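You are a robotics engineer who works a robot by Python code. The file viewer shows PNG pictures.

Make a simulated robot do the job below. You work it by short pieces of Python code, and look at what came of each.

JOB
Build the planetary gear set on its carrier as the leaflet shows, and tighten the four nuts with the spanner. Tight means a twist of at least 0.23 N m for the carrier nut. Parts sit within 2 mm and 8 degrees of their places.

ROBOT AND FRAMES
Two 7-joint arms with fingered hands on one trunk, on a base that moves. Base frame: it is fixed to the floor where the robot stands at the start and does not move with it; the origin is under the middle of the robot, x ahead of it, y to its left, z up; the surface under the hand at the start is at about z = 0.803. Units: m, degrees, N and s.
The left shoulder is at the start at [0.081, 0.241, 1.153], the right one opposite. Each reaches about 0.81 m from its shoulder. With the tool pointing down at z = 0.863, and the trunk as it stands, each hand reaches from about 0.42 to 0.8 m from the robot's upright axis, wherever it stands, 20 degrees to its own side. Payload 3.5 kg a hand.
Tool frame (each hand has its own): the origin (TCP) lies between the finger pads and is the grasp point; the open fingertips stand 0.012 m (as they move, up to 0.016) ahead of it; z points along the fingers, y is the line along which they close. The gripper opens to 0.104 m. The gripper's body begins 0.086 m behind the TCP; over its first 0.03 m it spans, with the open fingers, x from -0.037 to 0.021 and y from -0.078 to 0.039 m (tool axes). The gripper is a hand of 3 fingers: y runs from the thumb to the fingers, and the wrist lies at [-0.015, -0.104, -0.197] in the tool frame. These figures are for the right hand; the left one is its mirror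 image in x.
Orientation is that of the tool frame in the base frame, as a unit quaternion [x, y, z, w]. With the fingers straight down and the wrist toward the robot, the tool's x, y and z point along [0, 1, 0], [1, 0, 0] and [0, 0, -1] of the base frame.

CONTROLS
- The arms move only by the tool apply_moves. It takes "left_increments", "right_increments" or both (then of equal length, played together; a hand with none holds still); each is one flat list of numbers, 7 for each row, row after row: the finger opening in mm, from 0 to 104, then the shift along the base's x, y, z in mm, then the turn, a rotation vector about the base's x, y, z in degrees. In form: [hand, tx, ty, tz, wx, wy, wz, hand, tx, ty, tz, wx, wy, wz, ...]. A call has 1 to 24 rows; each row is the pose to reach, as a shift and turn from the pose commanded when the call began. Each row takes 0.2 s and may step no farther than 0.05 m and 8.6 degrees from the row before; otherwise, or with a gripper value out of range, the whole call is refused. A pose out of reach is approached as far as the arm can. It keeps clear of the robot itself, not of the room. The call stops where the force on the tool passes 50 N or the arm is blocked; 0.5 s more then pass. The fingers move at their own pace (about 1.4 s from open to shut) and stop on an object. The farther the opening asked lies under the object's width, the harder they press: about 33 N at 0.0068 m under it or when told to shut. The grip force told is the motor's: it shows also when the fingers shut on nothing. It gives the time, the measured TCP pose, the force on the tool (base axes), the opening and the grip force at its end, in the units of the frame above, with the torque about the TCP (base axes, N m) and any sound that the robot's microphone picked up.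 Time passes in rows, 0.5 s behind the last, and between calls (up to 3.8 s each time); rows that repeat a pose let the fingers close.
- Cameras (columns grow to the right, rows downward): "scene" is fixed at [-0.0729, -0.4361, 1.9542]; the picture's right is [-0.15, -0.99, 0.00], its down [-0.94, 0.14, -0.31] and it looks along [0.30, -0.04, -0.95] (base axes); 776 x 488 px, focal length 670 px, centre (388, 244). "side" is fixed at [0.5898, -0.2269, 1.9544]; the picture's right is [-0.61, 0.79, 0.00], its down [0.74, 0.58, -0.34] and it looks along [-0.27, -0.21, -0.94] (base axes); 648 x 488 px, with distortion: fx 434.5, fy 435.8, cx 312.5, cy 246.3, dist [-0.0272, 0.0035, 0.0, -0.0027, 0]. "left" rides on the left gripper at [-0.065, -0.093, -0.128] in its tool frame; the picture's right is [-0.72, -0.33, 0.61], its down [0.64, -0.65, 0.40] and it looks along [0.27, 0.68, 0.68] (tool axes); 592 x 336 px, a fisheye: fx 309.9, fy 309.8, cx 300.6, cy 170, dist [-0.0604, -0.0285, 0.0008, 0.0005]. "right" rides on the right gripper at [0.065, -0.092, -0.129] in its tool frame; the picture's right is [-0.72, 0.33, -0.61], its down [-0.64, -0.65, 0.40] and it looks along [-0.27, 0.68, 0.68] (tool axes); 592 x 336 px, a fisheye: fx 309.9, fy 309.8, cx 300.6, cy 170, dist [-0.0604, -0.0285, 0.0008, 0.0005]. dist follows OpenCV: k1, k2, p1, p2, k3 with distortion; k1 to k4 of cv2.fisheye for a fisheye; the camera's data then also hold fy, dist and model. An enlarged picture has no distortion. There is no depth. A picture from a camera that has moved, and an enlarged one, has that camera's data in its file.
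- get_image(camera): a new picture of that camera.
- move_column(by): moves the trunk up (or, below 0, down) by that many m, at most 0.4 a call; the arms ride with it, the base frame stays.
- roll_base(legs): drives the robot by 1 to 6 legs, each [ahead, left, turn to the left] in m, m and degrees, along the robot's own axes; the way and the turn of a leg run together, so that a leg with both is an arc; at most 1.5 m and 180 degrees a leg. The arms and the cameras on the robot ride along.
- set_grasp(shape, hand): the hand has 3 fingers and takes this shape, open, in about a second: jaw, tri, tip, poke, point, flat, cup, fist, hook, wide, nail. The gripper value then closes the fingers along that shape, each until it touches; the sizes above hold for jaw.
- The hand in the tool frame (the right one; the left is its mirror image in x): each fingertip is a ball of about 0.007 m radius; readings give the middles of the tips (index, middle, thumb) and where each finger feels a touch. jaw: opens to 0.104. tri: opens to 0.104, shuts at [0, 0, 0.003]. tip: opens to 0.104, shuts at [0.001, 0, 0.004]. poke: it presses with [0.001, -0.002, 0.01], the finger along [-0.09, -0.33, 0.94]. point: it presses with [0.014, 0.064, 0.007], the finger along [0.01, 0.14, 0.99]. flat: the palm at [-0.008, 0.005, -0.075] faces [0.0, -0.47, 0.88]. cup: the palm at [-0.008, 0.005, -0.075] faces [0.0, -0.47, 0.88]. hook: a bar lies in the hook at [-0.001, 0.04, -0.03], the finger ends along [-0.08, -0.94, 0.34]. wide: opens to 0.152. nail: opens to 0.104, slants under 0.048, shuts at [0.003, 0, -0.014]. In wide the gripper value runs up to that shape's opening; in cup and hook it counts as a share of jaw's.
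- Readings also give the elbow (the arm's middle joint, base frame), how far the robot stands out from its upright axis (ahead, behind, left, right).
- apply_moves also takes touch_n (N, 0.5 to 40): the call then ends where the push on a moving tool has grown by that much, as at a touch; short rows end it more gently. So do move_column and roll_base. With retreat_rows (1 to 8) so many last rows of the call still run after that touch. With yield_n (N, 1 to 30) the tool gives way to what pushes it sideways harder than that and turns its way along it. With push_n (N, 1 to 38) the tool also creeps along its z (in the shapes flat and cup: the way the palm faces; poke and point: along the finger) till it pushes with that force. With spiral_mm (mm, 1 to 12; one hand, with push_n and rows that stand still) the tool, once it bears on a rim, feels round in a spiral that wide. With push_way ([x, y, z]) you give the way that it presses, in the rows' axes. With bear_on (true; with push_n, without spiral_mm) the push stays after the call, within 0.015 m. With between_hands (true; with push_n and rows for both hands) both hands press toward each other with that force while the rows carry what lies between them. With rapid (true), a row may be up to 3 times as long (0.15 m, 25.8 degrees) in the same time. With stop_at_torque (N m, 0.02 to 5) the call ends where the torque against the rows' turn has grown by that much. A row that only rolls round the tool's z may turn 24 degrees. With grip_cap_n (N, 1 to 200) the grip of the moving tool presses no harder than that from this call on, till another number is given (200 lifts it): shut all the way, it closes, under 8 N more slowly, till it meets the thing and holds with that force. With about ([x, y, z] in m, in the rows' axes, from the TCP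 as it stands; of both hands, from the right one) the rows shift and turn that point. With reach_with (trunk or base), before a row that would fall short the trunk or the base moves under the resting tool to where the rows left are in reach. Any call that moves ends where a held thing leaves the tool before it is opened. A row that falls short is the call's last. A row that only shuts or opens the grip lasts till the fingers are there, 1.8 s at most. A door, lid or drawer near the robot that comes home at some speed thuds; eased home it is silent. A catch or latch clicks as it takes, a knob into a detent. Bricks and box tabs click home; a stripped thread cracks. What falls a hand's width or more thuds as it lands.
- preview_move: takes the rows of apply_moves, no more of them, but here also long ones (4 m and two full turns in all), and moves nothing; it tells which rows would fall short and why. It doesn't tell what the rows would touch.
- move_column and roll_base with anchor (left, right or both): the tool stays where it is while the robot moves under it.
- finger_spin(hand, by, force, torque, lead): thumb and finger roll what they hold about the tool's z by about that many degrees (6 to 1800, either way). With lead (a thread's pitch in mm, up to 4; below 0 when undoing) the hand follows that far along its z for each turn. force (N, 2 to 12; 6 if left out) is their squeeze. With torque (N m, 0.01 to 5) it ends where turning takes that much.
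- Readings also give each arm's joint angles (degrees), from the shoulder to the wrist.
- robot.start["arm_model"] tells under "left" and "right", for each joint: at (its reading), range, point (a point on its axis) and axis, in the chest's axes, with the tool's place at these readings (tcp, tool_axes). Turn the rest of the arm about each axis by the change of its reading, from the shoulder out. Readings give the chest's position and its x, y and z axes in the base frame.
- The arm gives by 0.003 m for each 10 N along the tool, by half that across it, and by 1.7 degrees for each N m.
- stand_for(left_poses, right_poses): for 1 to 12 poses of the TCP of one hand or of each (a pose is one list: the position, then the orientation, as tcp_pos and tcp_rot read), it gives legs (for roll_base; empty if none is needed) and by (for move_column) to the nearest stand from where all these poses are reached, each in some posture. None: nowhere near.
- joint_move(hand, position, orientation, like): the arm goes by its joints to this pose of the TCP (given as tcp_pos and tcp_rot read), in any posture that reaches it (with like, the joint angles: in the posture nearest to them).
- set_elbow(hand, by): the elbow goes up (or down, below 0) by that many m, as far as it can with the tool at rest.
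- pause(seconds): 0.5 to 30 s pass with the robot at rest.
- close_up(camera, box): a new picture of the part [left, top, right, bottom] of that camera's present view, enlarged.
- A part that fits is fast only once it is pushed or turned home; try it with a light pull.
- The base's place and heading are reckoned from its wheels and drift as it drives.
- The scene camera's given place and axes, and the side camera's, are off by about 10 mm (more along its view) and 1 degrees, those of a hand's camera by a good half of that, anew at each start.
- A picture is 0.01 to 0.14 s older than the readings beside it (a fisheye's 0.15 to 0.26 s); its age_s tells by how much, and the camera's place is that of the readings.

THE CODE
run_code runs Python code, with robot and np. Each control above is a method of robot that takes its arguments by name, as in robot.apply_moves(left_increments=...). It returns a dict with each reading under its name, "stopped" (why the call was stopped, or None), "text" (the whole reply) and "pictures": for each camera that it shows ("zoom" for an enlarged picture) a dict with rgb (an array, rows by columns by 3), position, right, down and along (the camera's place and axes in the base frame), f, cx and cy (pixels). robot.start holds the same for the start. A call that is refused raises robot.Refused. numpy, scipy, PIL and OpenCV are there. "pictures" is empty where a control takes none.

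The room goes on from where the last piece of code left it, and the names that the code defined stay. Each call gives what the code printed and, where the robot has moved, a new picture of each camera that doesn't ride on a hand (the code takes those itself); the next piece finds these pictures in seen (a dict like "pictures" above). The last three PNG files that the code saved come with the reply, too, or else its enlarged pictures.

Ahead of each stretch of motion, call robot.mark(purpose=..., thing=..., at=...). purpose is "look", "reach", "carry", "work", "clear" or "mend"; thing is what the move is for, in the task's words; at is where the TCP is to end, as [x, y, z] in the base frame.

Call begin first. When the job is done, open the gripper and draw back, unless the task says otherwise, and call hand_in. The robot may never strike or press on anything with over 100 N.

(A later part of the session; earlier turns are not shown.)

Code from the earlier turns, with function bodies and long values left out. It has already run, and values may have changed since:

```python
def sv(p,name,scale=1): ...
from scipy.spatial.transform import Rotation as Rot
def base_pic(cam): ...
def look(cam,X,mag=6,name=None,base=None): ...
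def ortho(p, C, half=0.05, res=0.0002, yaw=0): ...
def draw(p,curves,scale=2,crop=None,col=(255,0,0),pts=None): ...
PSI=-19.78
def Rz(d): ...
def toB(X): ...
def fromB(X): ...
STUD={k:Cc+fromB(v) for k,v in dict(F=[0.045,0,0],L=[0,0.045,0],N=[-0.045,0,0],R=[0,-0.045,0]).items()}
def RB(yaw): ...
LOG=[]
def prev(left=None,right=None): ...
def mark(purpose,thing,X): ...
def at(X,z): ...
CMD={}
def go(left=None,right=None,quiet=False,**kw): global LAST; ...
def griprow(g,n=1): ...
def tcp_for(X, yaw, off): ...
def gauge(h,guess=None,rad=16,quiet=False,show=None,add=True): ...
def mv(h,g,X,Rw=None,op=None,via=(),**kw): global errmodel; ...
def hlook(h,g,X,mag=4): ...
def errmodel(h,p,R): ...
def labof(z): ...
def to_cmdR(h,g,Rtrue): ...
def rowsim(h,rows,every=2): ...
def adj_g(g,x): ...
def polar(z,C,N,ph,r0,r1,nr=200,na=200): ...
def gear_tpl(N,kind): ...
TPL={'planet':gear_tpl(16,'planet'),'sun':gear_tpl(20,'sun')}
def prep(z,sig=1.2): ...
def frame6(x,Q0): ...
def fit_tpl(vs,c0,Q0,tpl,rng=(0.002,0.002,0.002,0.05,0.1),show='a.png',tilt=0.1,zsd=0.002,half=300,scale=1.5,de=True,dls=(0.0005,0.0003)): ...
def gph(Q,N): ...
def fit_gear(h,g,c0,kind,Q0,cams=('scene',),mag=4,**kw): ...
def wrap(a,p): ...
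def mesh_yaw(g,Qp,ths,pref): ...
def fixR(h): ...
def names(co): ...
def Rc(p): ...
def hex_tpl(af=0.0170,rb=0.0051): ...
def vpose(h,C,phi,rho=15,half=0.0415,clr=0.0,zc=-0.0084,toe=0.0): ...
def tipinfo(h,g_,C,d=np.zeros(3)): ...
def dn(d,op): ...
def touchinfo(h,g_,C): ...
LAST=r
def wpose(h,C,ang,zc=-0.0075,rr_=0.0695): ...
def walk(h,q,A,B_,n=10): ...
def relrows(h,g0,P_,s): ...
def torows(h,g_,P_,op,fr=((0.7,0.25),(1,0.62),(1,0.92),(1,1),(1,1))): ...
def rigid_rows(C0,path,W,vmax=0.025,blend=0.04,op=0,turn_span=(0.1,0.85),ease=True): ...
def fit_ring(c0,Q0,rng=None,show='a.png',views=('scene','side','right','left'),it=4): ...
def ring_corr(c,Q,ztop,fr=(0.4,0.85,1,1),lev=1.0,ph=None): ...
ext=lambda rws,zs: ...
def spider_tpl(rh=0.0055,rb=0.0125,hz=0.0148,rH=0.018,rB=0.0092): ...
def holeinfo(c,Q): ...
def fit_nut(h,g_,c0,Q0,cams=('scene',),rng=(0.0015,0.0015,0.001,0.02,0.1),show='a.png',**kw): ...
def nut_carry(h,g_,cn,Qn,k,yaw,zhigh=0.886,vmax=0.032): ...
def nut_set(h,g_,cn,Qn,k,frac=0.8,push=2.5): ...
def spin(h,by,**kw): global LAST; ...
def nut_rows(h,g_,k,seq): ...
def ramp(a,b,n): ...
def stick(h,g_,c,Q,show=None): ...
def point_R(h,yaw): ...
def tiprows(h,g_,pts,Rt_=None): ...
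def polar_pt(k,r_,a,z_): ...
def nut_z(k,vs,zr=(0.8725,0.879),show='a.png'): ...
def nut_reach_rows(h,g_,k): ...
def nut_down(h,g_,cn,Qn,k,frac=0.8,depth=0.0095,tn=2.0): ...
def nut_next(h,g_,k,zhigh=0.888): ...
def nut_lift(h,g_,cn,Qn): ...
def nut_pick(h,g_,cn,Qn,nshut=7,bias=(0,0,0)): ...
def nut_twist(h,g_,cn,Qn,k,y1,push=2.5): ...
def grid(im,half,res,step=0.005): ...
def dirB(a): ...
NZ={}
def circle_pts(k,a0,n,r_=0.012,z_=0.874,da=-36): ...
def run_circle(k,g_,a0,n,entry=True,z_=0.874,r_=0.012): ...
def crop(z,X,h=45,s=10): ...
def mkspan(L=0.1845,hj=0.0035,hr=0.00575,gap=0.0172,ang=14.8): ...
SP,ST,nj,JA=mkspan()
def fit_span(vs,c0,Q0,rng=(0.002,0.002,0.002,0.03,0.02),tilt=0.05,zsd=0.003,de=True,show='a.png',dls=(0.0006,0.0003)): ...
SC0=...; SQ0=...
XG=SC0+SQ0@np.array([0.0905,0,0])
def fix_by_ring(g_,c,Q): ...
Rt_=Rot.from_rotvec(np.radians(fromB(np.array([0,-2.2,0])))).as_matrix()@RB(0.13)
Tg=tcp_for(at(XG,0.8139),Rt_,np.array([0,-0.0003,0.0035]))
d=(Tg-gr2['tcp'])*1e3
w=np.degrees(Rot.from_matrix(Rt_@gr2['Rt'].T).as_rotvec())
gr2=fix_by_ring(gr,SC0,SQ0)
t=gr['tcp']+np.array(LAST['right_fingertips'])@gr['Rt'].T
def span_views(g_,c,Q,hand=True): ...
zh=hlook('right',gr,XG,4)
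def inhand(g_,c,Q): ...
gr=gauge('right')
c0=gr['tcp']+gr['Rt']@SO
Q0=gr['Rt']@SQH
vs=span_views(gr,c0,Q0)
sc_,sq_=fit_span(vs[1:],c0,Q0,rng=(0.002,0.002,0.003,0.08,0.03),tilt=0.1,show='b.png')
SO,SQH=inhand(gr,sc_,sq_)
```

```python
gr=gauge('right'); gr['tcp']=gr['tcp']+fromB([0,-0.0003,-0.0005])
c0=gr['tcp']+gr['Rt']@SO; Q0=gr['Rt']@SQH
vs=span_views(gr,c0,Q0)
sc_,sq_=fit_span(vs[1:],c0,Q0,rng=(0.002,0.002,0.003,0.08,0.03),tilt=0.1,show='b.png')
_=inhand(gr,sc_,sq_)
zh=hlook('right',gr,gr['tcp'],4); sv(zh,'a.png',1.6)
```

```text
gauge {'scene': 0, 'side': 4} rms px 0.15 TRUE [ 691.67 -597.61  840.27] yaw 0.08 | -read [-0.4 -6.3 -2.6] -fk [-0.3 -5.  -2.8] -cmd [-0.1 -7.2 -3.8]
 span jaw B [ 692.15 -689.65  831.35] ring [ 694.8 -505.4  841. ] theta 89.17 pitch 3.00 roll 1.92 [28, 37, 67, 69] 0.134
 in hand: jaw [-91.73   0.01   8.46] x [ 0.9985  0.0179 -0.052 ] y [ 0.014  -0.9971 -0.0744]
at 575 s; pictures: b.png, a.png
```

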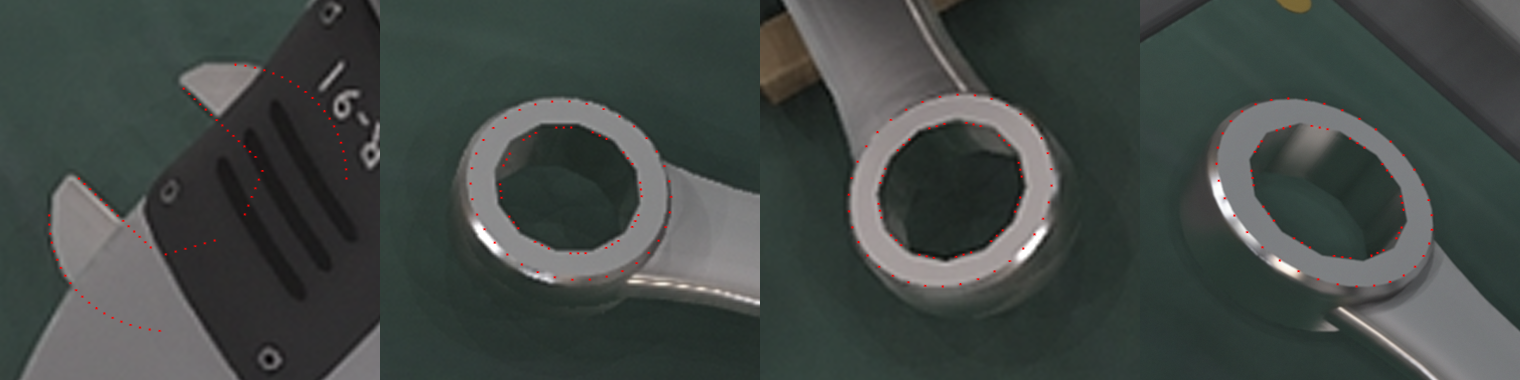

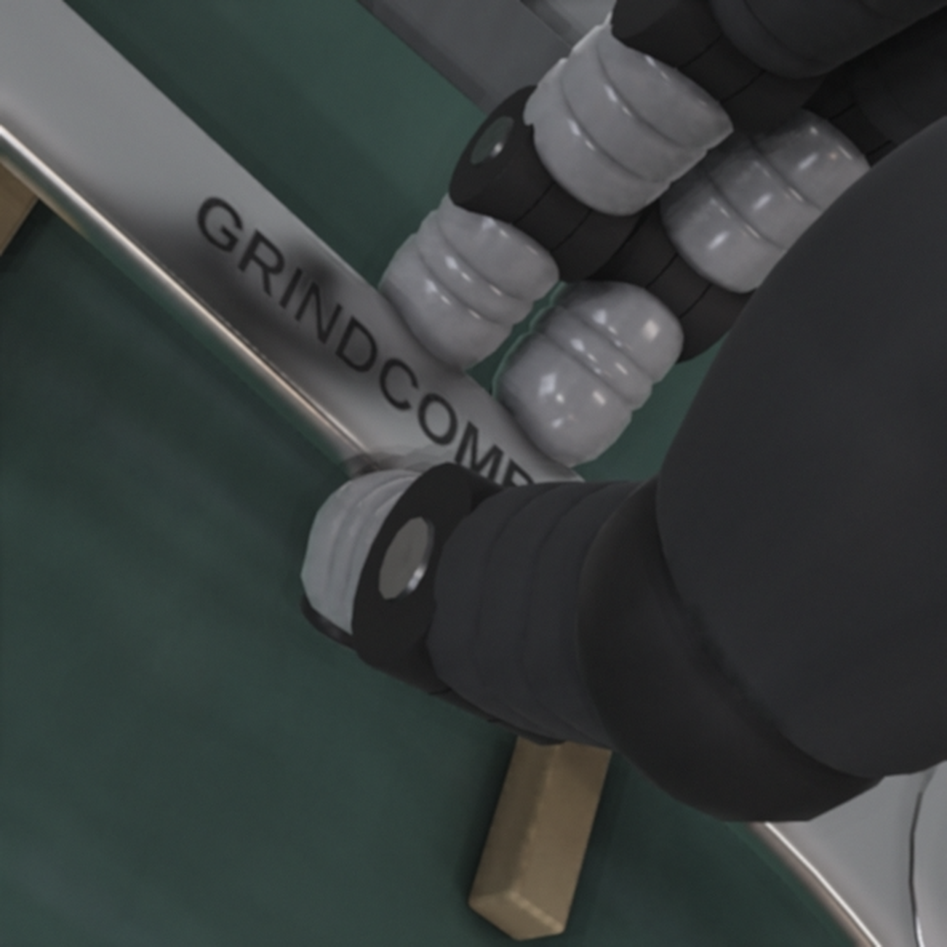

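```python
SO,SQH=inhand(gr,sc_,sq_)
def spanQ(th,pitch=0.,roll=0.): return Rz(PSI+th)@Rot.from_euler('y',-pitch,degrees=True).as_matrix()@Rot.from_euler('x',roll,degrees=True).as_matrix()
def span_hand(k,th,s,z_,pitch=1.0,roll=0.5,lat=0.):
    Q=spanQ(th,pitch,roll); c=at(STUD[k]-s*dirB(th-165.2)+lat*dirB(th-75.2),z_); Rt_=Q@SQH.T
    return c-Rt_@SO,Rt_
def span_rows(g_,poses,op=0):
    p0,R0__=CMD['right']; e0=errmodel('right',p0,R0__); rows=[]
    for X_,Rt_ in poses:
        d=X_-g_['tcp']; Q=Rt_@g_['Rt'].T; de=errmodel('right',p0+d,Q@R0__)-e0
        rows.append([op,*((d-de)*1e3),*np.degrees(Rot.from_matrix(Q).as_rotvec())])
    return np.array(rows)
def span_trace(g_,rows):
    for r_ in rows:
        Rt_=Rot.from_rotvec(np.radians(r_[4:])).as_matrix()@g_['Rt']; X_=g_['tcp']+r_[1:4]/1e3; c=X_+Rt_@SO; e=c+Rt_@SQH@[0.1845,0,0]
        print('  tcp',np.round(toB(X_)*1e3),'jaw',np.round(toB(c)*1e3),'ring',np.round(toB(e)*1e3))
# precise phases of the four nuts
PH={}
for k in 'LNRF':
    c,Q,q=fit_tpl([look('scene',STUD[k]),look('side',STUD[k])],at(STUD[k],0.8729),Rz(PSI+NZ[k][1]),(TPL['nut'][0][:54],TPL['nut'][1][:54]),de=False,show=None,tilt=0.002,zsd=0.0005,dls=(0.0007,0.0004))
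    PH[k]=gph(Q,6); print(k,np.round(toB(c-STUD[k])*1e3,2),round(PH[k],2),q)
thF=PH['F']+15.2+60; print('theta',thF)
X1,R1=span_hand('F',thF,0.024,0.884); Rcm=to_cmdR('right',gr,R1)
rows=mv('right',gr,X1,Rcm,0,via=[(at(gr['tcp']*0.8+X1*0.2,0.906),None,0,0.06),(at(X1,0.906),Rcm,0,0.03)],vmax=0.03)
rows=np.vstack([rows,rows[-1:]]); span_trace(gr,rows); rowsim('right',rows,4); prev(right=rows)
prev(right=np.vstack([rows,span_rows(gr,[span_hand('F',t_,0,0.870) for t_ in (thF,85,75,68)])]))
```

```text
in hand: jaw [-91.73   0.01   8.46] x [ 0.9985  0.0179 -0.052 ] y [ 0.014  -0.9971 -0.0744]
L [-0.2  -0.01 -5.87] -8.16 ([54, 52], 0.073)
N [-0.12  0.05 -6.02] 12.98 ([54, 54], 0.083)
R [-0.12  0.13 -6.16] 7.24 ([54, 54], 0.069)
F [-0.16  0.05 -5.96] 20.41 ([54, 54], 0.075)
theta 95.6053294435652
  tcp [ 688. -589.  848.] jaw [ 688. -681.  839.] ring [ 691. -497.  849.]
  tcp [ 679. -571.  864.] jaw [ 680. -663.  856.] ring [ 682. -479.  865.]
  tcp [ 670. -551.  881.] jaw [ 670. -643.  873.] ring [ 673. -459.  883.]
  tcp [ 659. -528.  894.] jaw [ 660. -620.  886.] ring [ 662. -436.  896.]
  tcp [ 648. -504.  903.] jaw [ 649. -596.  894.] ring [ 650. -411.  904.]
  tcp [ 636. -479.  906.] jaw [ 638. -570.  898.] ring [ 638. -386.  907.]
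  tcp [ 624. -453.  906.] jaw [ 627. -545.  898.] ring [ 625. -360.  907.]
  tcp [ 612. -427.  906.] jaw [ 616. -519.  899.] ring [ 612. -335.  906.]
  tcp [ 601. -402.  906.] jaw [ 605. -493.  899.] ring [ 599. -309.  906.]
  tcp [ 589. -376.  906.] jaw [ 594. -468.  899.] ring [ 587. -284.  906.]
  tcp [ 577. -350.  906.] jaw [ 583. -442.  900.] ring [ 574. -258.  905.]
  tcp [ 565. -325.  906.] jaw [ 572. -416.  900.] ring [ 561. -232.  905.]
  tcp [ 553. -299.  906.] jaw [ 561. -391.  900.] ring [ 548. -207.  905.]
  tcp [ 541. -274.  906.] jaw [ 550. -365.  901.] ring [ 535. -181.  905.]
  tcp [ 529. -248.  906.] jaw [ 540. -339.  900.] ring [ 523. -156.  904.]
  tcp [ 522. -233.  900.] jaw [ 533. -324.  895.] ring [ 515. -141.  898.]
  tcp [ 522. -232.  891.] jaw [ 533. -324.  886.] ring [ 515. -140.  889.]
  tcp [ 522. -232.  889.] jaw [ 533. -324.  884.] ring [ 515. -140.  887.]
  tcp [ 522. -232.  889.] jaw [ 533. -324.  884.] ring [ 515. -140.  887.]
   [ 63  27 -46  74  31 -68  33] [ 0.33 -0.72  1.  ] 0.0
   [ 66  22 -48  88  26 -84  43] [ 0.34 -0.69  1.01] 0.0
   [ 66  11 -54  92  20 -92  52] [ 0.35 -0.63  1.  ] 0.0
   [ 67  -3 -61  88  14 -97  59] [ 0.35 -0.56  1.  ] 0.0
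   [ 66 -13 -66  80  10 -96  63] [ 0.33 -0.5   1.01] 0.0
   [ 66 -13 -66  80  10 -96  63] [ 0.33 -0.5   1.01] 0.0
19 rows: every row is in reach
right fingertips at the last pose, as now bent (base frame): [[0.429, -0.387, 0.889], [0.426, -0.403, 0.89], [0.401, -0.385, 0.888]]
23 rows: every row is in reach
right fingertips at the last pose, as now bent (base frame): [[0.468, -0.438, 0.875], [0.458, -0.45, 0.876], [0.444, -0.424, 0.874]]
at 575 s; pictures: scene, side, 2170_zoom.png, 2171_zoom.png, 2172_zoom.png
```

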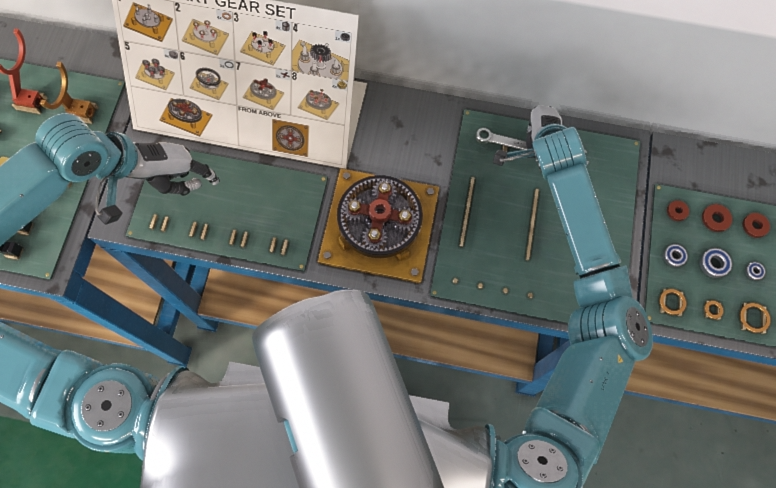

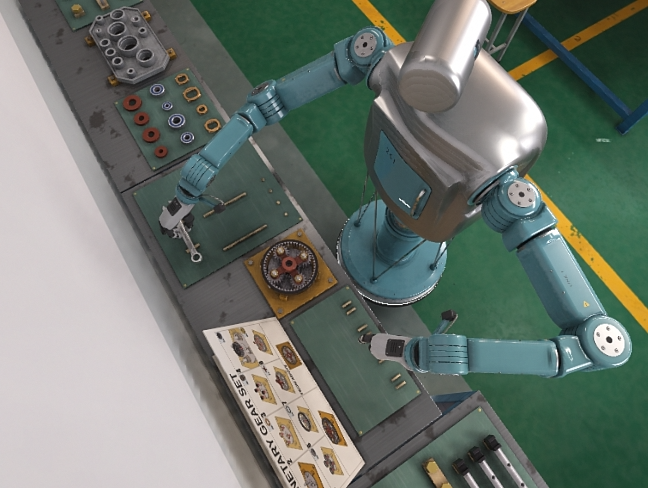

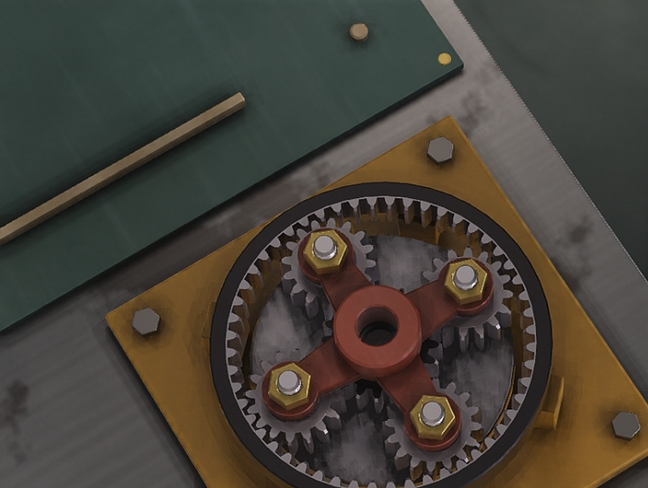

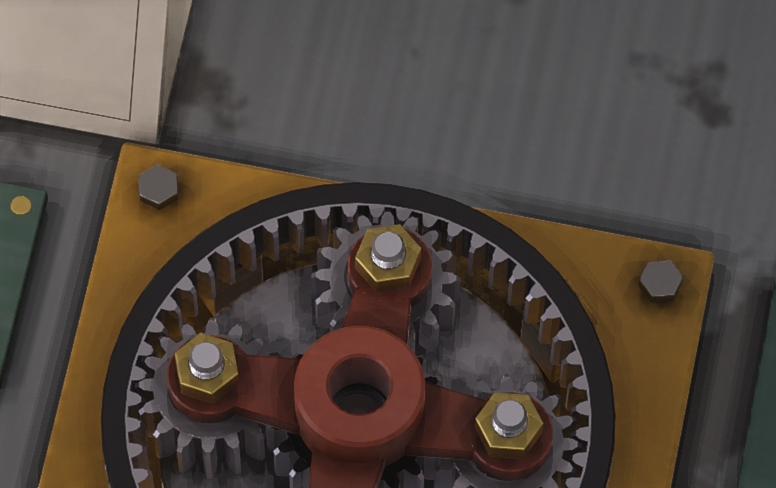

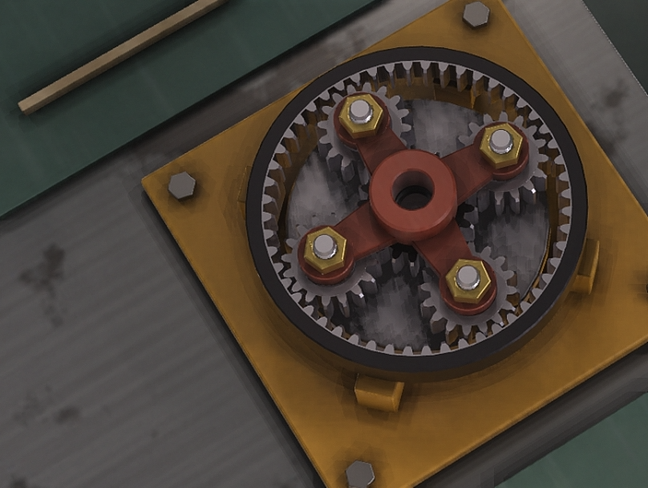

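```python
X1,R1=span_hand('F',thF,0.024,0.892); Rcm=to_cmdR('right',gr,R1)
rows=mv('right',gr,X1,Rcm,0,via=[(at(gr['tcp']*0.8+X1*0.2,0.912),None,0,0.06),(at(X1,0.912),Rcm,0,0.03)],vmax=0.03)
rows=np.vstack([rows,rows[-1:]]); mark('carry','spanner',X1); go(right=rows)
def span_meas(rng=(0.002,0.002,0.003,0.08,0.03),use=None,show='b.png'):
    global gr,sc_,sq_,SO,SQH,VS
    gr=gauge('right'); c0=gr['tcp']+gr['Rt']@SO; Q0=gr['Rt']@SQH
    VS=span_views(gr,c0,Q0); vs=VS if use is None else [VS[i] for i in use]
    sc_,sq_=fit_span(vs,c0,Q0,rng=rng,tilt=0.1,show=show); SO,SQH=inhand(gr,sc_,sq_)
span_meas()
```

```text
(resync)
  read-cmd [ 147.9 -317.2   -9.3]
right t=576.1 B=[ 669.9 -547.9  888.7] yaw=0.1 tilt=[ 0.1 -2.5] F=[0.2 0.4 0.2] T=[ 0.   -0.01  0.02] open=1.5 gf=0.1 q=[64.8, 25.2, -45.5, 82.0, 29.1, -77.3, 37.3]
  > right joints allow a turn about the tool's z of: [80.0, -80.0]
  > stopped in row 5 (right hand): the held thing left the tool; the commanded pose is now the measured one
  STOPPED stopped in row 5 (right hand): the held thing left the tool; the commanded pose is now the measured one
 gauge {'scene': 0, 'side': 4} rms px 0.09 TRUE [ 669.33 -548.43  887.51] yaw 0.15 | -read [-0.6 -6.4 -4.8] -fk [-0.3 -6.5 -3.7] -cmd [-0.5 -6.4 -4.2]
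 span jaw B [ 669.71 -641.1   871.26] ring [ 675.2 -457.9  892.8] theta 88.29 pitch 6.68 roll 5.13 [7, 7, 44, 0, 6] 0.205
 in hand: jaw [-92.7   -0.56  16.08] x [ 0.9929  0.0372 -0.1134] y [ 0.0221 -0.991  -0.1322]
at 576 s; pictures: scene, side, b.png
```

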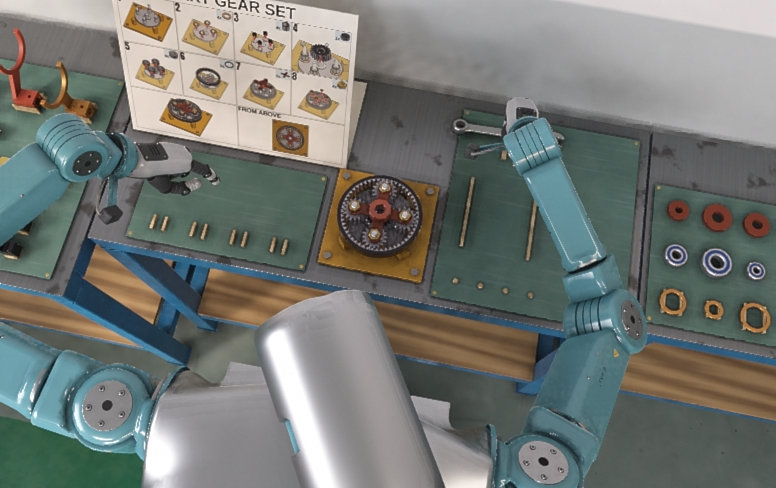

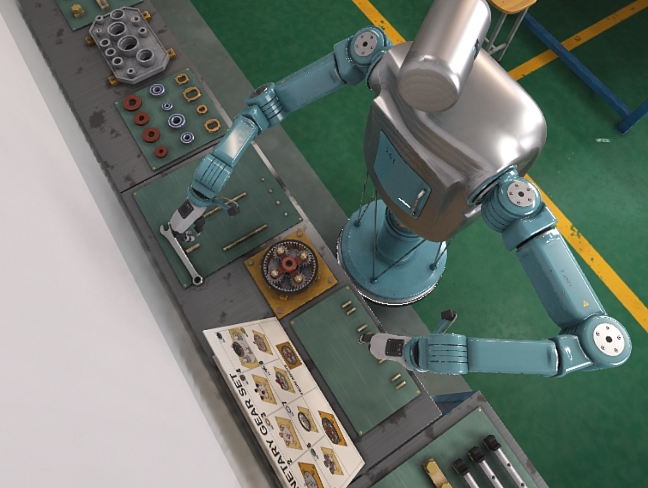

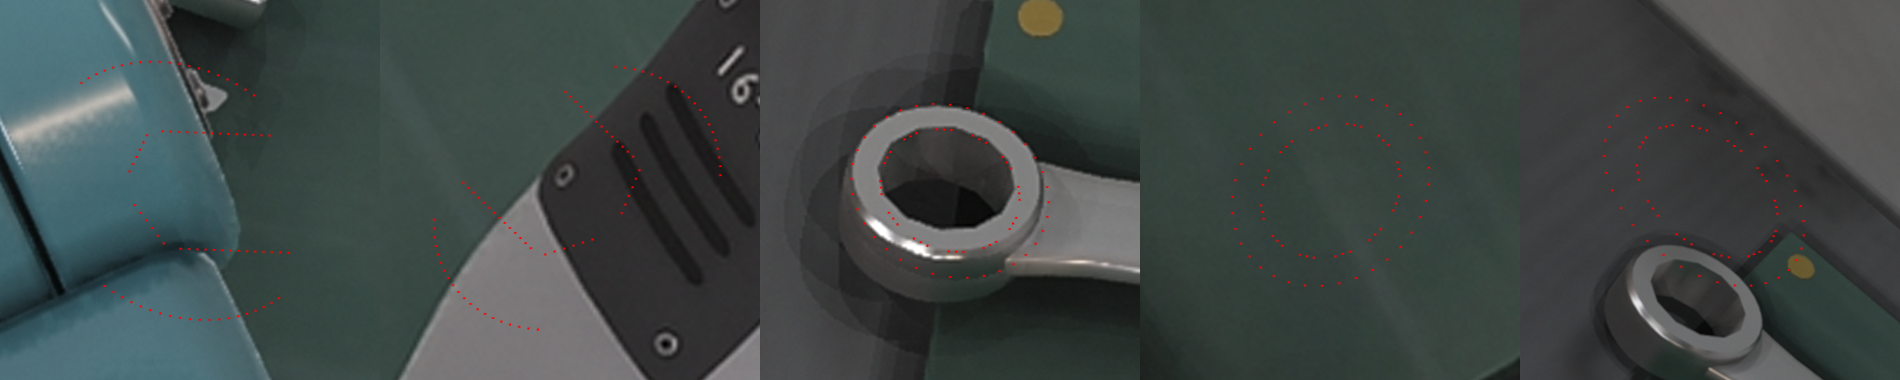

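```python
print(LAST['text'])
Xm=fromB(np.array([0.715,-0.56,0.81]))
sv(look('side',Xm,5),'a.png',2)
sv(base_pic('right'),'b.png',2.2)
sv(look('scene',Xm,5),'c.png',1.6)
```

```text
clock: 576.1
left_tcp_pos: [0.3958, -0.1635, 0.9639]
left_tcp_rot: [0.973, 0.217, -0.012, -0.07]
left_wrist_force: [0.1, 0.8, -0.5]
left_ft_torque: [0.0, 0.03, 0.01]
left_opening: 0.0001
left_finger_force: 0.1
left_shape: point
left_fingertips: [[-0.0137, 0.0629, -0.0005], [0.0096, -0.0072, -0.058], [-0.019, 0.0309, -0.0269]]
left_joint angles: [99.8, 83.3, -86.3, 118.7, 97.1, -65.0, -11.8]
left_elbow: [0.1891, 0.1184, 1.1562]
right_tcp_pos: [0.447, -0.7368, 0.8923]
right_tcp_rot: [0.817, 0.576, 0.013, 0.017]
right_wrist_force: [0.3, 0.3, 0.2]
right_ft_torque: [0.0, -0.01, 0.02]
right_opening: 0.0015
right_finger_force: 0.1
right_shape: jaw
right_fingertips: [[0.0055, 0.0083, 0.0041], [-0.0109, 0.0073, 0.0046], [-0.0004, -0.0085, 0.0032]]
right_joint angles: [64.8, 25.2, -45.5, 82.0, 29.1, -77.3, 37.3]
right_elbow: [0.0747, -0.7808, 1.0093]
right joints allow a turn about the tool's z of: [80.0, -80.0]
trunk travel left (down, up): [-0.252, 0.502]
robot x, y, heading: [-0.124, -0.3384, -18.8]
stands out: [0.709, 0.24, 0.601, 0.428]
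chest position: [-0.0619, -0.363, 1.1577]
chest axes: [[0.9331, -0.3175, -0.1687], [0.3222, 0.9467, 0.0], [0.1597, -0.0544, 0.9857]]
stopped in row 5 (right hand): the held thing left the tool; the commanded pose is now the measured one
at 576 s; pictures: a.png, b.png, c.png
```

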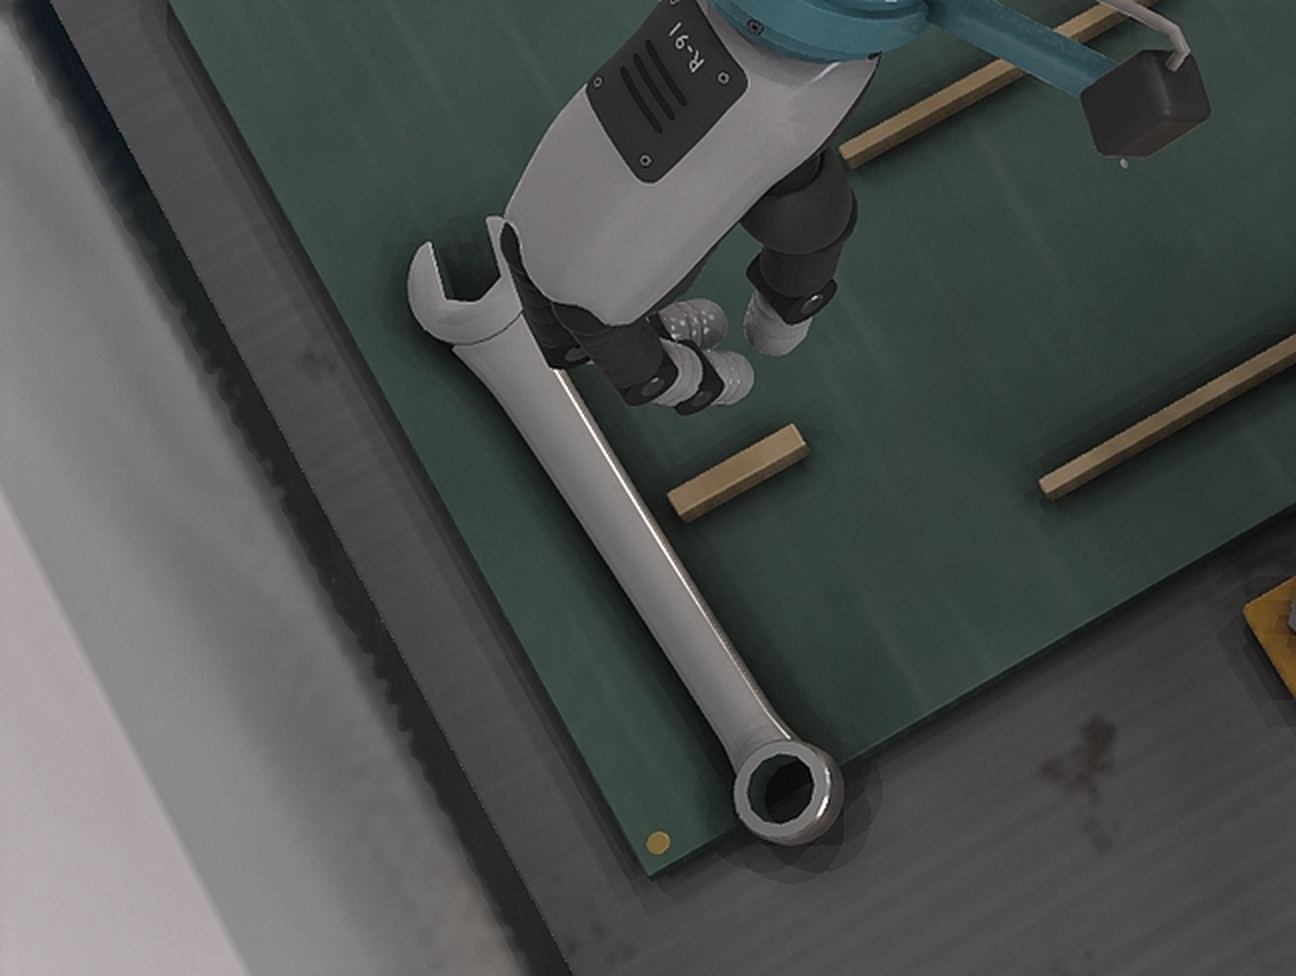

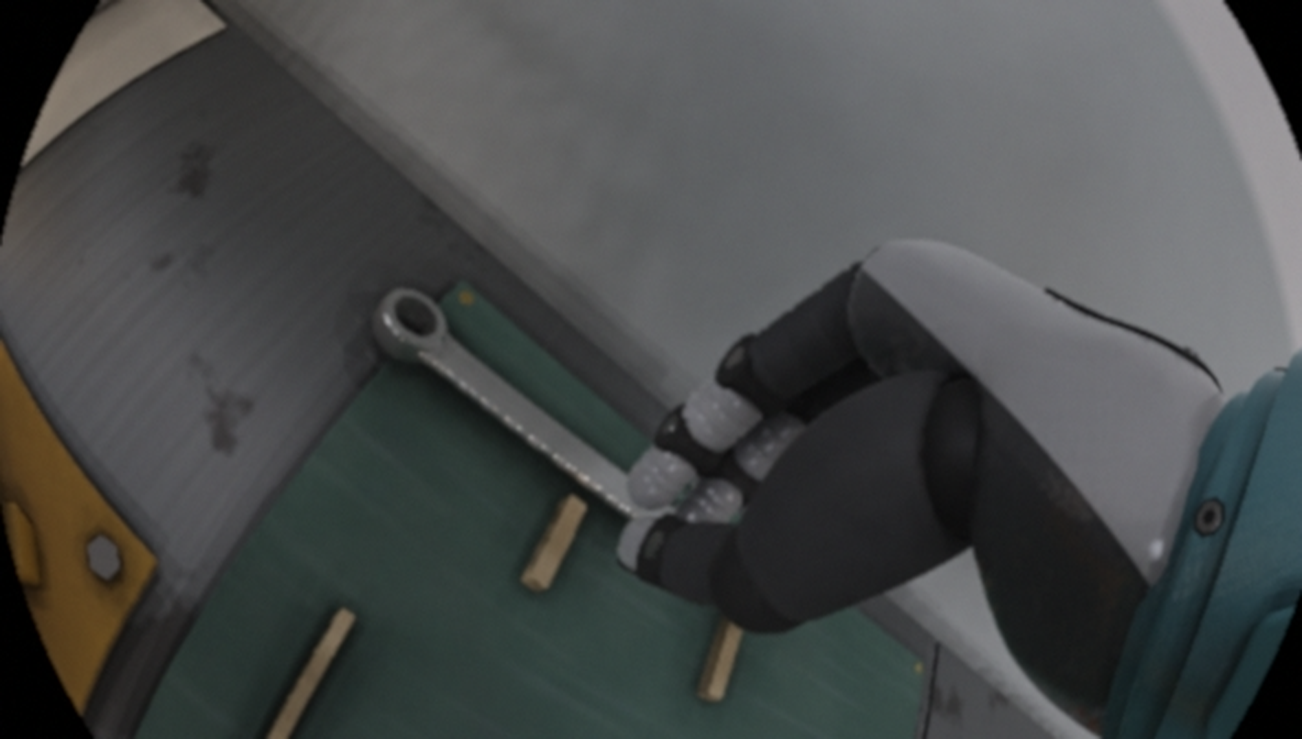

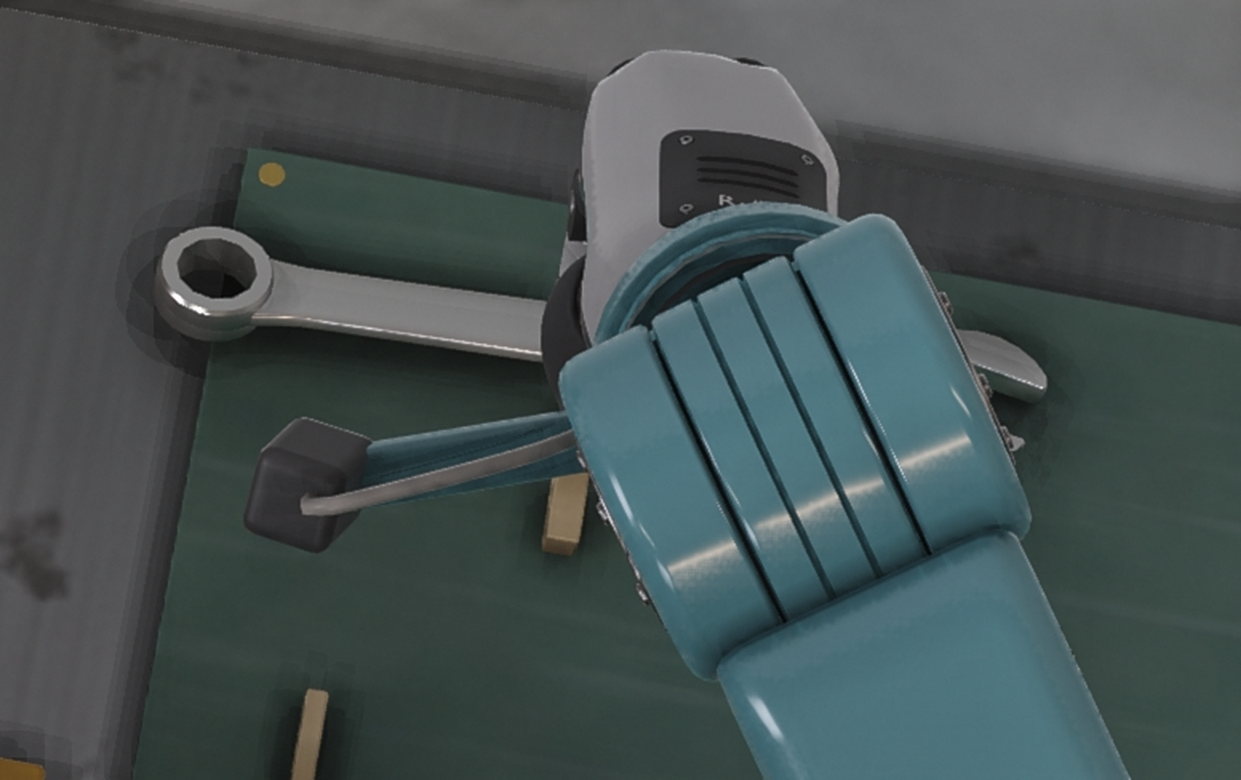

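```python
SP_UP,ST_UP=SP.copy(),ST.copy()
SP=SP_UP*[1,-1,1]; ST=ST_UP*[1,-1,1]
gr=gauge('right')
zz=look('side',Xm,5)
im=grid(ortho(zz,fromB(np.array([0.70,-0.56,0.81])),0.12,0.0002,PSI),0.12,0.0002,0.01); sv(im[250:850],'a.png')
c0=fromB(np.array([0.727,-0.652,0.8068])); Q0=spanQ(93,0.7)
vs=span_views(gr,c0,Q0)
sc_,sq_=fit_span(vs[1:],c0,Q0,rng=(0.008,0.008,0.002,0.02,0.06),tilt=0.02,show='b.png')
tt=gr['tcp']+gr['Rt']@np.array(LAST['right_fingertips'][2]); 
sv(np.hstack([hlook('right',gr,tt,8)['rgb']]),'c.png',1.5)
r=robot.get_image(camera='right'); print([k for k in r.keys()]); print(r['text'])
```

```text
gauge {'scene': 0, 'side': 4} rms px 0.09 TRUE [ 669.33 -548.43  887.51] yaw 0.15 | -read [-0.6 -6.4 -4.8] -fk [-0.3 -6.5 -3.7] -cmd [-0.5 -6.4 -4.2]
 span jaw B [ 728.29 -643.93  810.34] ring [ 722.9 -459.5  811.4] theta 91.67 pitch 0.32 roll 5.40 [54, 50, 70, 21] 0.146
['stopped', 'text', 'taken', 'pictures']
taken
at 576 s; pictures: a.png, b.png, c.png
```

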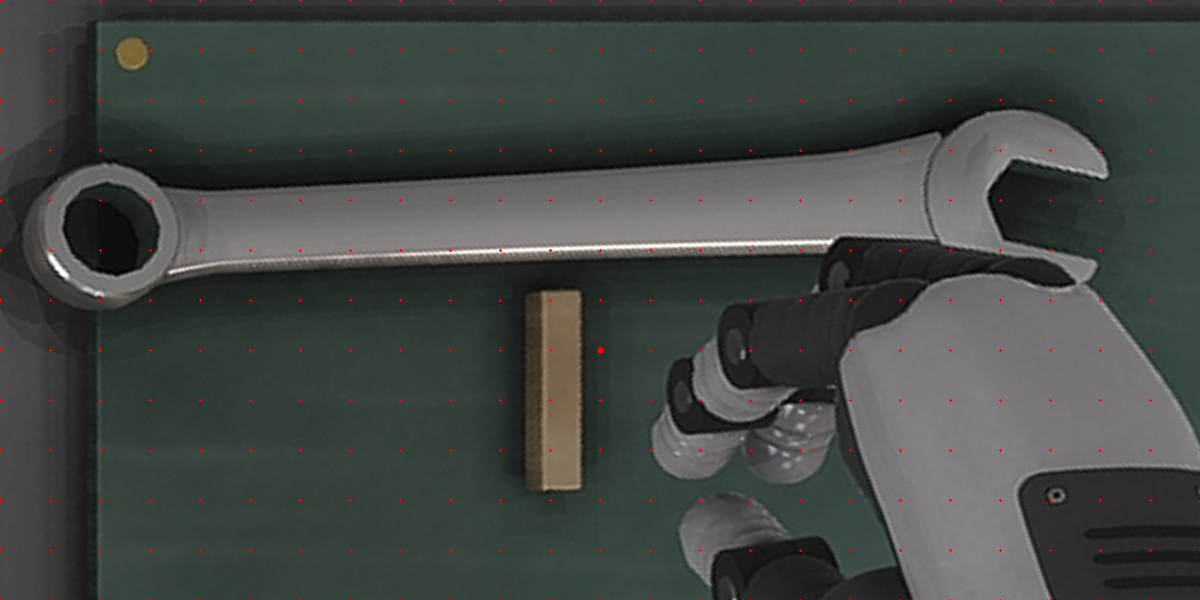

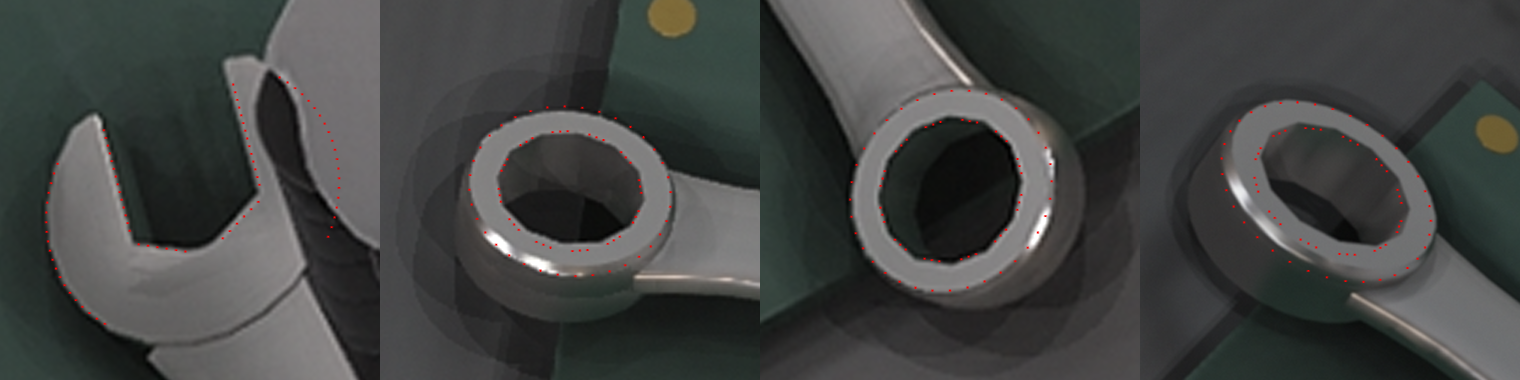

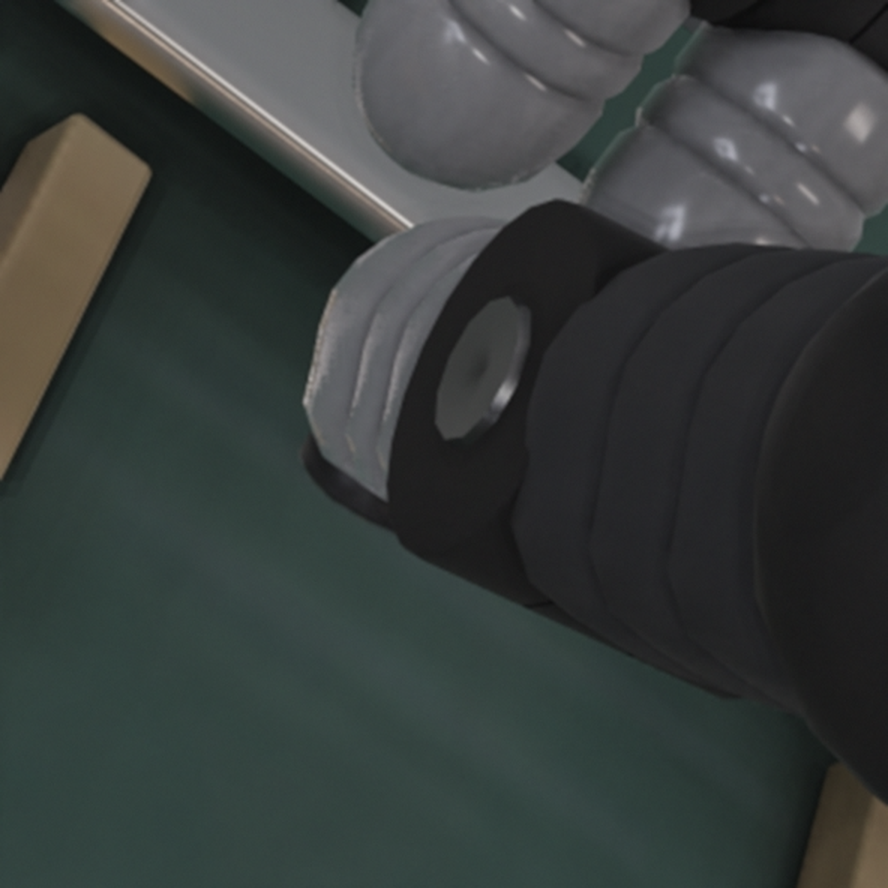

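```python
sc_,sq_=fit_span(vs[1:],sc_,sq_@Rot.from_euler('x',8,degrees=True).as_matrix(),rng=(0.002,0.002,0.002,0.15,0.02),tilt=0.3,show='b.png')
for L_ in LOG:
    for h in('left','right'):
        if L_.get(h+'_shape')=='nail' and L_.get(h+'_touch') and not isinstance(L_[h+'_touch'],str):
            t=L_[h+'_touch']; f_=np.array(L_[h+'_fingertips']); s=''
            for i in(0,2):
                if t[i] is not None:
                    d=(np.array(t[i])-f_[i])*1e3; s+=f"  {'idx' if i==0 else 'thb'} fwd {(-d[1] if i==0 else d[1]):5.1f} down {d[2]:5.1f}"
                else: s+=' '*27
            print(L_['clock'],h[0],f"op {L_[h+'_opening']*1e3:5.1f} gf {L_[h+'_finger_force']:4.1f} Fz {L_[h+'_wrist_force'][2]:4.1f}",s)
```

```text
span jaw B [ 728.1  -643.81  811.57] ring [ 722.6 -459.4  812.4] theta 91.72 pitch 0.25 roll 9.80 [65, 56, 67, 34] 0.12
76.1 l op  40.2 gf  0.1 Fz  0.6   idx fwd   4.1 down   7.8                           
78.3 l op  24.7 gf  2.8 Fz  2.5   idx fwd   4.8 down   2.3  thb fwd   5.1 down   3.8
80.3 l op  24.8 gf  2.8 Fz -0.1   idx fwd   4.9 down   4.6  thb fwd   5.4 down   5.1
83.3 l op  23.9 gf  3.1 Fz -0.8   idx fwd   4.2 down   5.6  thb fwd   5.1 down   5.1
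84.7 l op  23.9 gf  3.0 Fz  0.1   idx fwd   3.6 down   5.7  thb fwd   4.7 down   5.9
85.6 l op  23.9 gf  2.6 Fz  0.7   idx fwd   3.6 down   5.4  thb fwd   4.8 down   6.4
87.4 l op  23.9 gf  2.9 Fz  0.1   idx fwd   4.0 down   5.4  thb fwd   4.8 down   5.8
95.2 l op  24.1 gf  2.8 Fz  1.7   idx fwd   4.8 down   4.1  thb fwd   4.4 down   5.2
97.4 l op  23.2 gf  3.1 Fz -0.8   idx fwd   5.2 down   4.0  thb fwd   4.6 down   5.6
100.6 l op  23.1 gf  3.5 Fz -0.9   idx fwd   4.7 down   4.2  thb fwd   3.9 down   6.8
102.1 l op  23.1 gf  3.7 Fz -0.8   idx fwd   4.8 down   4.7  thb fwd   5.3 down   6.5
103.8 l op  23.2 gf  2.7 Fz -0.6   idx fwd   5.5 down   3.6  thb fwd   5.9 down   6.0
111.5 l op  25.0 gf  3.5 Fz  2.5   idx fwd   5.8 down   3.0  thb fwd   6.4 down   4.2
113.5 l op  24.7 gf  3.2 Fz -1.1   idx fwd   5.1 down   3.9  thb fwd   6.7 down   5.1
116.3 l op  22.8 gf  3.4 Fz  0.4   idx fwd   5.0 down   5.0  thb fwd   6.6 down   6.9
117.8 l op  22.8 gf  2.9 Fz -0.1   idx fwd   3.6 down   4.6  thb fwd   6.3 down   7.0
119.7 l op  22.8 gf  3.0 Fz  0.5   idx fwd   4.5 down   3.8  thb fwd   5.8 down   7.3
348.2 l op  27.3 gf  0.1 Fz  2.3   idx fwd   3.3 down   6.5                           
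350.5 l op  13.3 gf  4.8 Fz  3.0   idx fwd   1.0 down   4.4  thb fwd   5.9 down   0.9
351.9 l op  12.7 gf  5.2 Fz -0.3   idx fwd   3.7 down   1.3  thb fwd   6.2 down  -0.4
358.0 l op  12.7 gf  5.3 Fz -0.3   idx fwd   4.1 down   1.2  thb fwd   6.5 down  -0.1
362.6 l op  12.6 gf  5.4 Fz  0.1   idx fwd   4.0 down   1.4  thb fwd   5.9 down  -0.9
363.9 l op  12.4 gf  4.9 Fz -0.2   idx fwd   5.1 down   0.4  thb fwd   6.0 down   0.5
370.3 l op  12.3 gf  5.3 Fz  0.5   idx fwd   6.7 down   2.1  thb fwd   3.4 down   0.8
376.7 l op  12.2 gf  4.9 Fz  3.6   idx fwd   4.8 down   0.8  thb fwd   5.0 down  -0.3
426.5 l op  12.2 gf  6.2 Fz -0.1   idx fwd   3.7 down   1.3  thb fwd   5.1 down   2.3
469.3 r op  26.9 gf  0.1 Fz  3.3   idx fwd   3.9 down   8.3  thb fwd  -0.8 down   8.5
470.7 r op  14.0 gf  5.2 Fz  3.3   idx fwd   2.7 down   3.5  thb fwd   4.6 down   1.4
472.0 r op  12.5 gf  4.7 Fz  0.3   idx fwd   4.4 down   0.4  thb fwd   6.1 down   1.0
474.1 r op  12.5 gf  5.0 Fz  0.5   idx fwd   4.2 down   0.9  thb fwd   6.5 down   0.9
476.3 r op  12.4 gf  5.3 Fz  0.2   idx fwd   4.5 down  -0.8  thb fwd   6.3 down   1.4
478.4 r op  12.8 gf  5.3 Fz  1.7   idx fwd   5.6 down   4.3  thb fwd   5.7 down   0.3
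484.5 r op  26.9 gf  0.0 Fz  2.3   idx fwd   5.4 down   7.1  thb fwd  -1.3 down   7.7
485.9 r op  14.2 gf  5.2 Fz  2.4   idx fwd   1.8 down   2.7  thb fwd   4.4 down   2.3
487.2 r op  13.2 gf  5.3 Fz  0.8   idx fwd   5.2 down   5.0  thb fwd   6.3 down   5.6
489.9 r op  26.2 gf  0.0 Fz  3.5   idx fwd   4.6 down   7.0  thb fwd   0.1 down   7.4
491.7 r op  13.7 gf  4.8 Fz  3.0   idx fwd   2.5 down   3.3  thb fwd   7.1 down   1.1
492.9 r op  13.5 gf  5.4 Fz -0.8   idx fwd   6.4 down   0.4  thb fwd   6.8 down   2.1
495.0 r op  13.5 gf  4.5 Fz  0.0   idx fwd   5.2 down   2.2  thb fwd   5.9 down   2.2
497.0 r op  13.6 gf  5.0 Fz  0.5   idx fwd   5.9 down   1.1  thb fwd   6.4 down   2.0
499.2 r op  13.5 gf  5.3 Fz  1.8   idx fwd   5.0 down   2.7  thb fwd   5.1 down   0.8
504.8 r op  27.1 gf  0.0 Fz  5.0   idx fwd   4.3 down   7.1  thb fwd   0.2 down   8.2
506.6 r op  13.4 gf  5.1 Fz  2.7   idx fwd   3.3 down   3.7  thb fwd   6.3 down   1.7
507.9 r op  12.8 gf  5.1 Fz  0.1   idx fwd   4.4 down   1.6  thb fwd   7.0 down   2.6
511.4 r op  12.8 gf  4.6 Fz -0.2   idx fwd   4.5 down   2.1  thb fwd   7.2 down   1.6
513.5 r op  11.7 gf  4.8 Fz  1.5   idx fwd   6.2 down   2.9  thb fwd   5.5 down  -0.2
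515.5 r op  11.8 gf  4.4 Fz  0.9   idx fwd   6.4 down   3.3  thb fwd   5.3 down  -0.1
at 576 s; pictures: b.png
```

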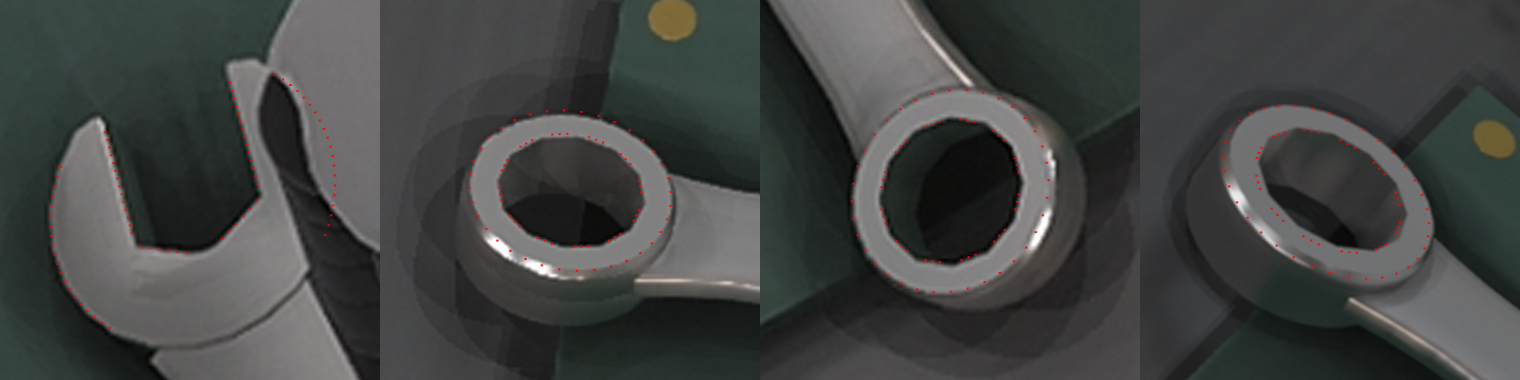

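```python
for r0 in (3,7,11):
    c_,Q_=fit_span(vs[1:],sc_+[0,0,0.0005],sq_@Rot.from_euler('x',r0,degrees=True).as_matrix(),rng=(0.002,0.002,0.002,0.05,0.01),tilt=0.3,show=f'r{r0}.png')
```

```text
span jaw B [ 728.09 -643.81  811.57] ring [ 722.6 -459.4  812.4] theta 91.72 pitch 0.25 roll 9.79 [64, 56, 67, 34] 0.118
 span jaw B [ 728.1  -643.83  811.54] ring [ 722.6 -459.4  812.4] theta 91.72 pitch 0.26 roll 9.80 [65, 56, 67, 38] 0.126
 span jaw B [ 727.93 -643.9   811.48] ring [ 722.3 -459.5  812.5] theta 91.75 pitch 0.31 roll 14.50 [56, 52, 63, 37] 0.167
at 576 s; pictures: r3.png, r7.png, r11.png
```

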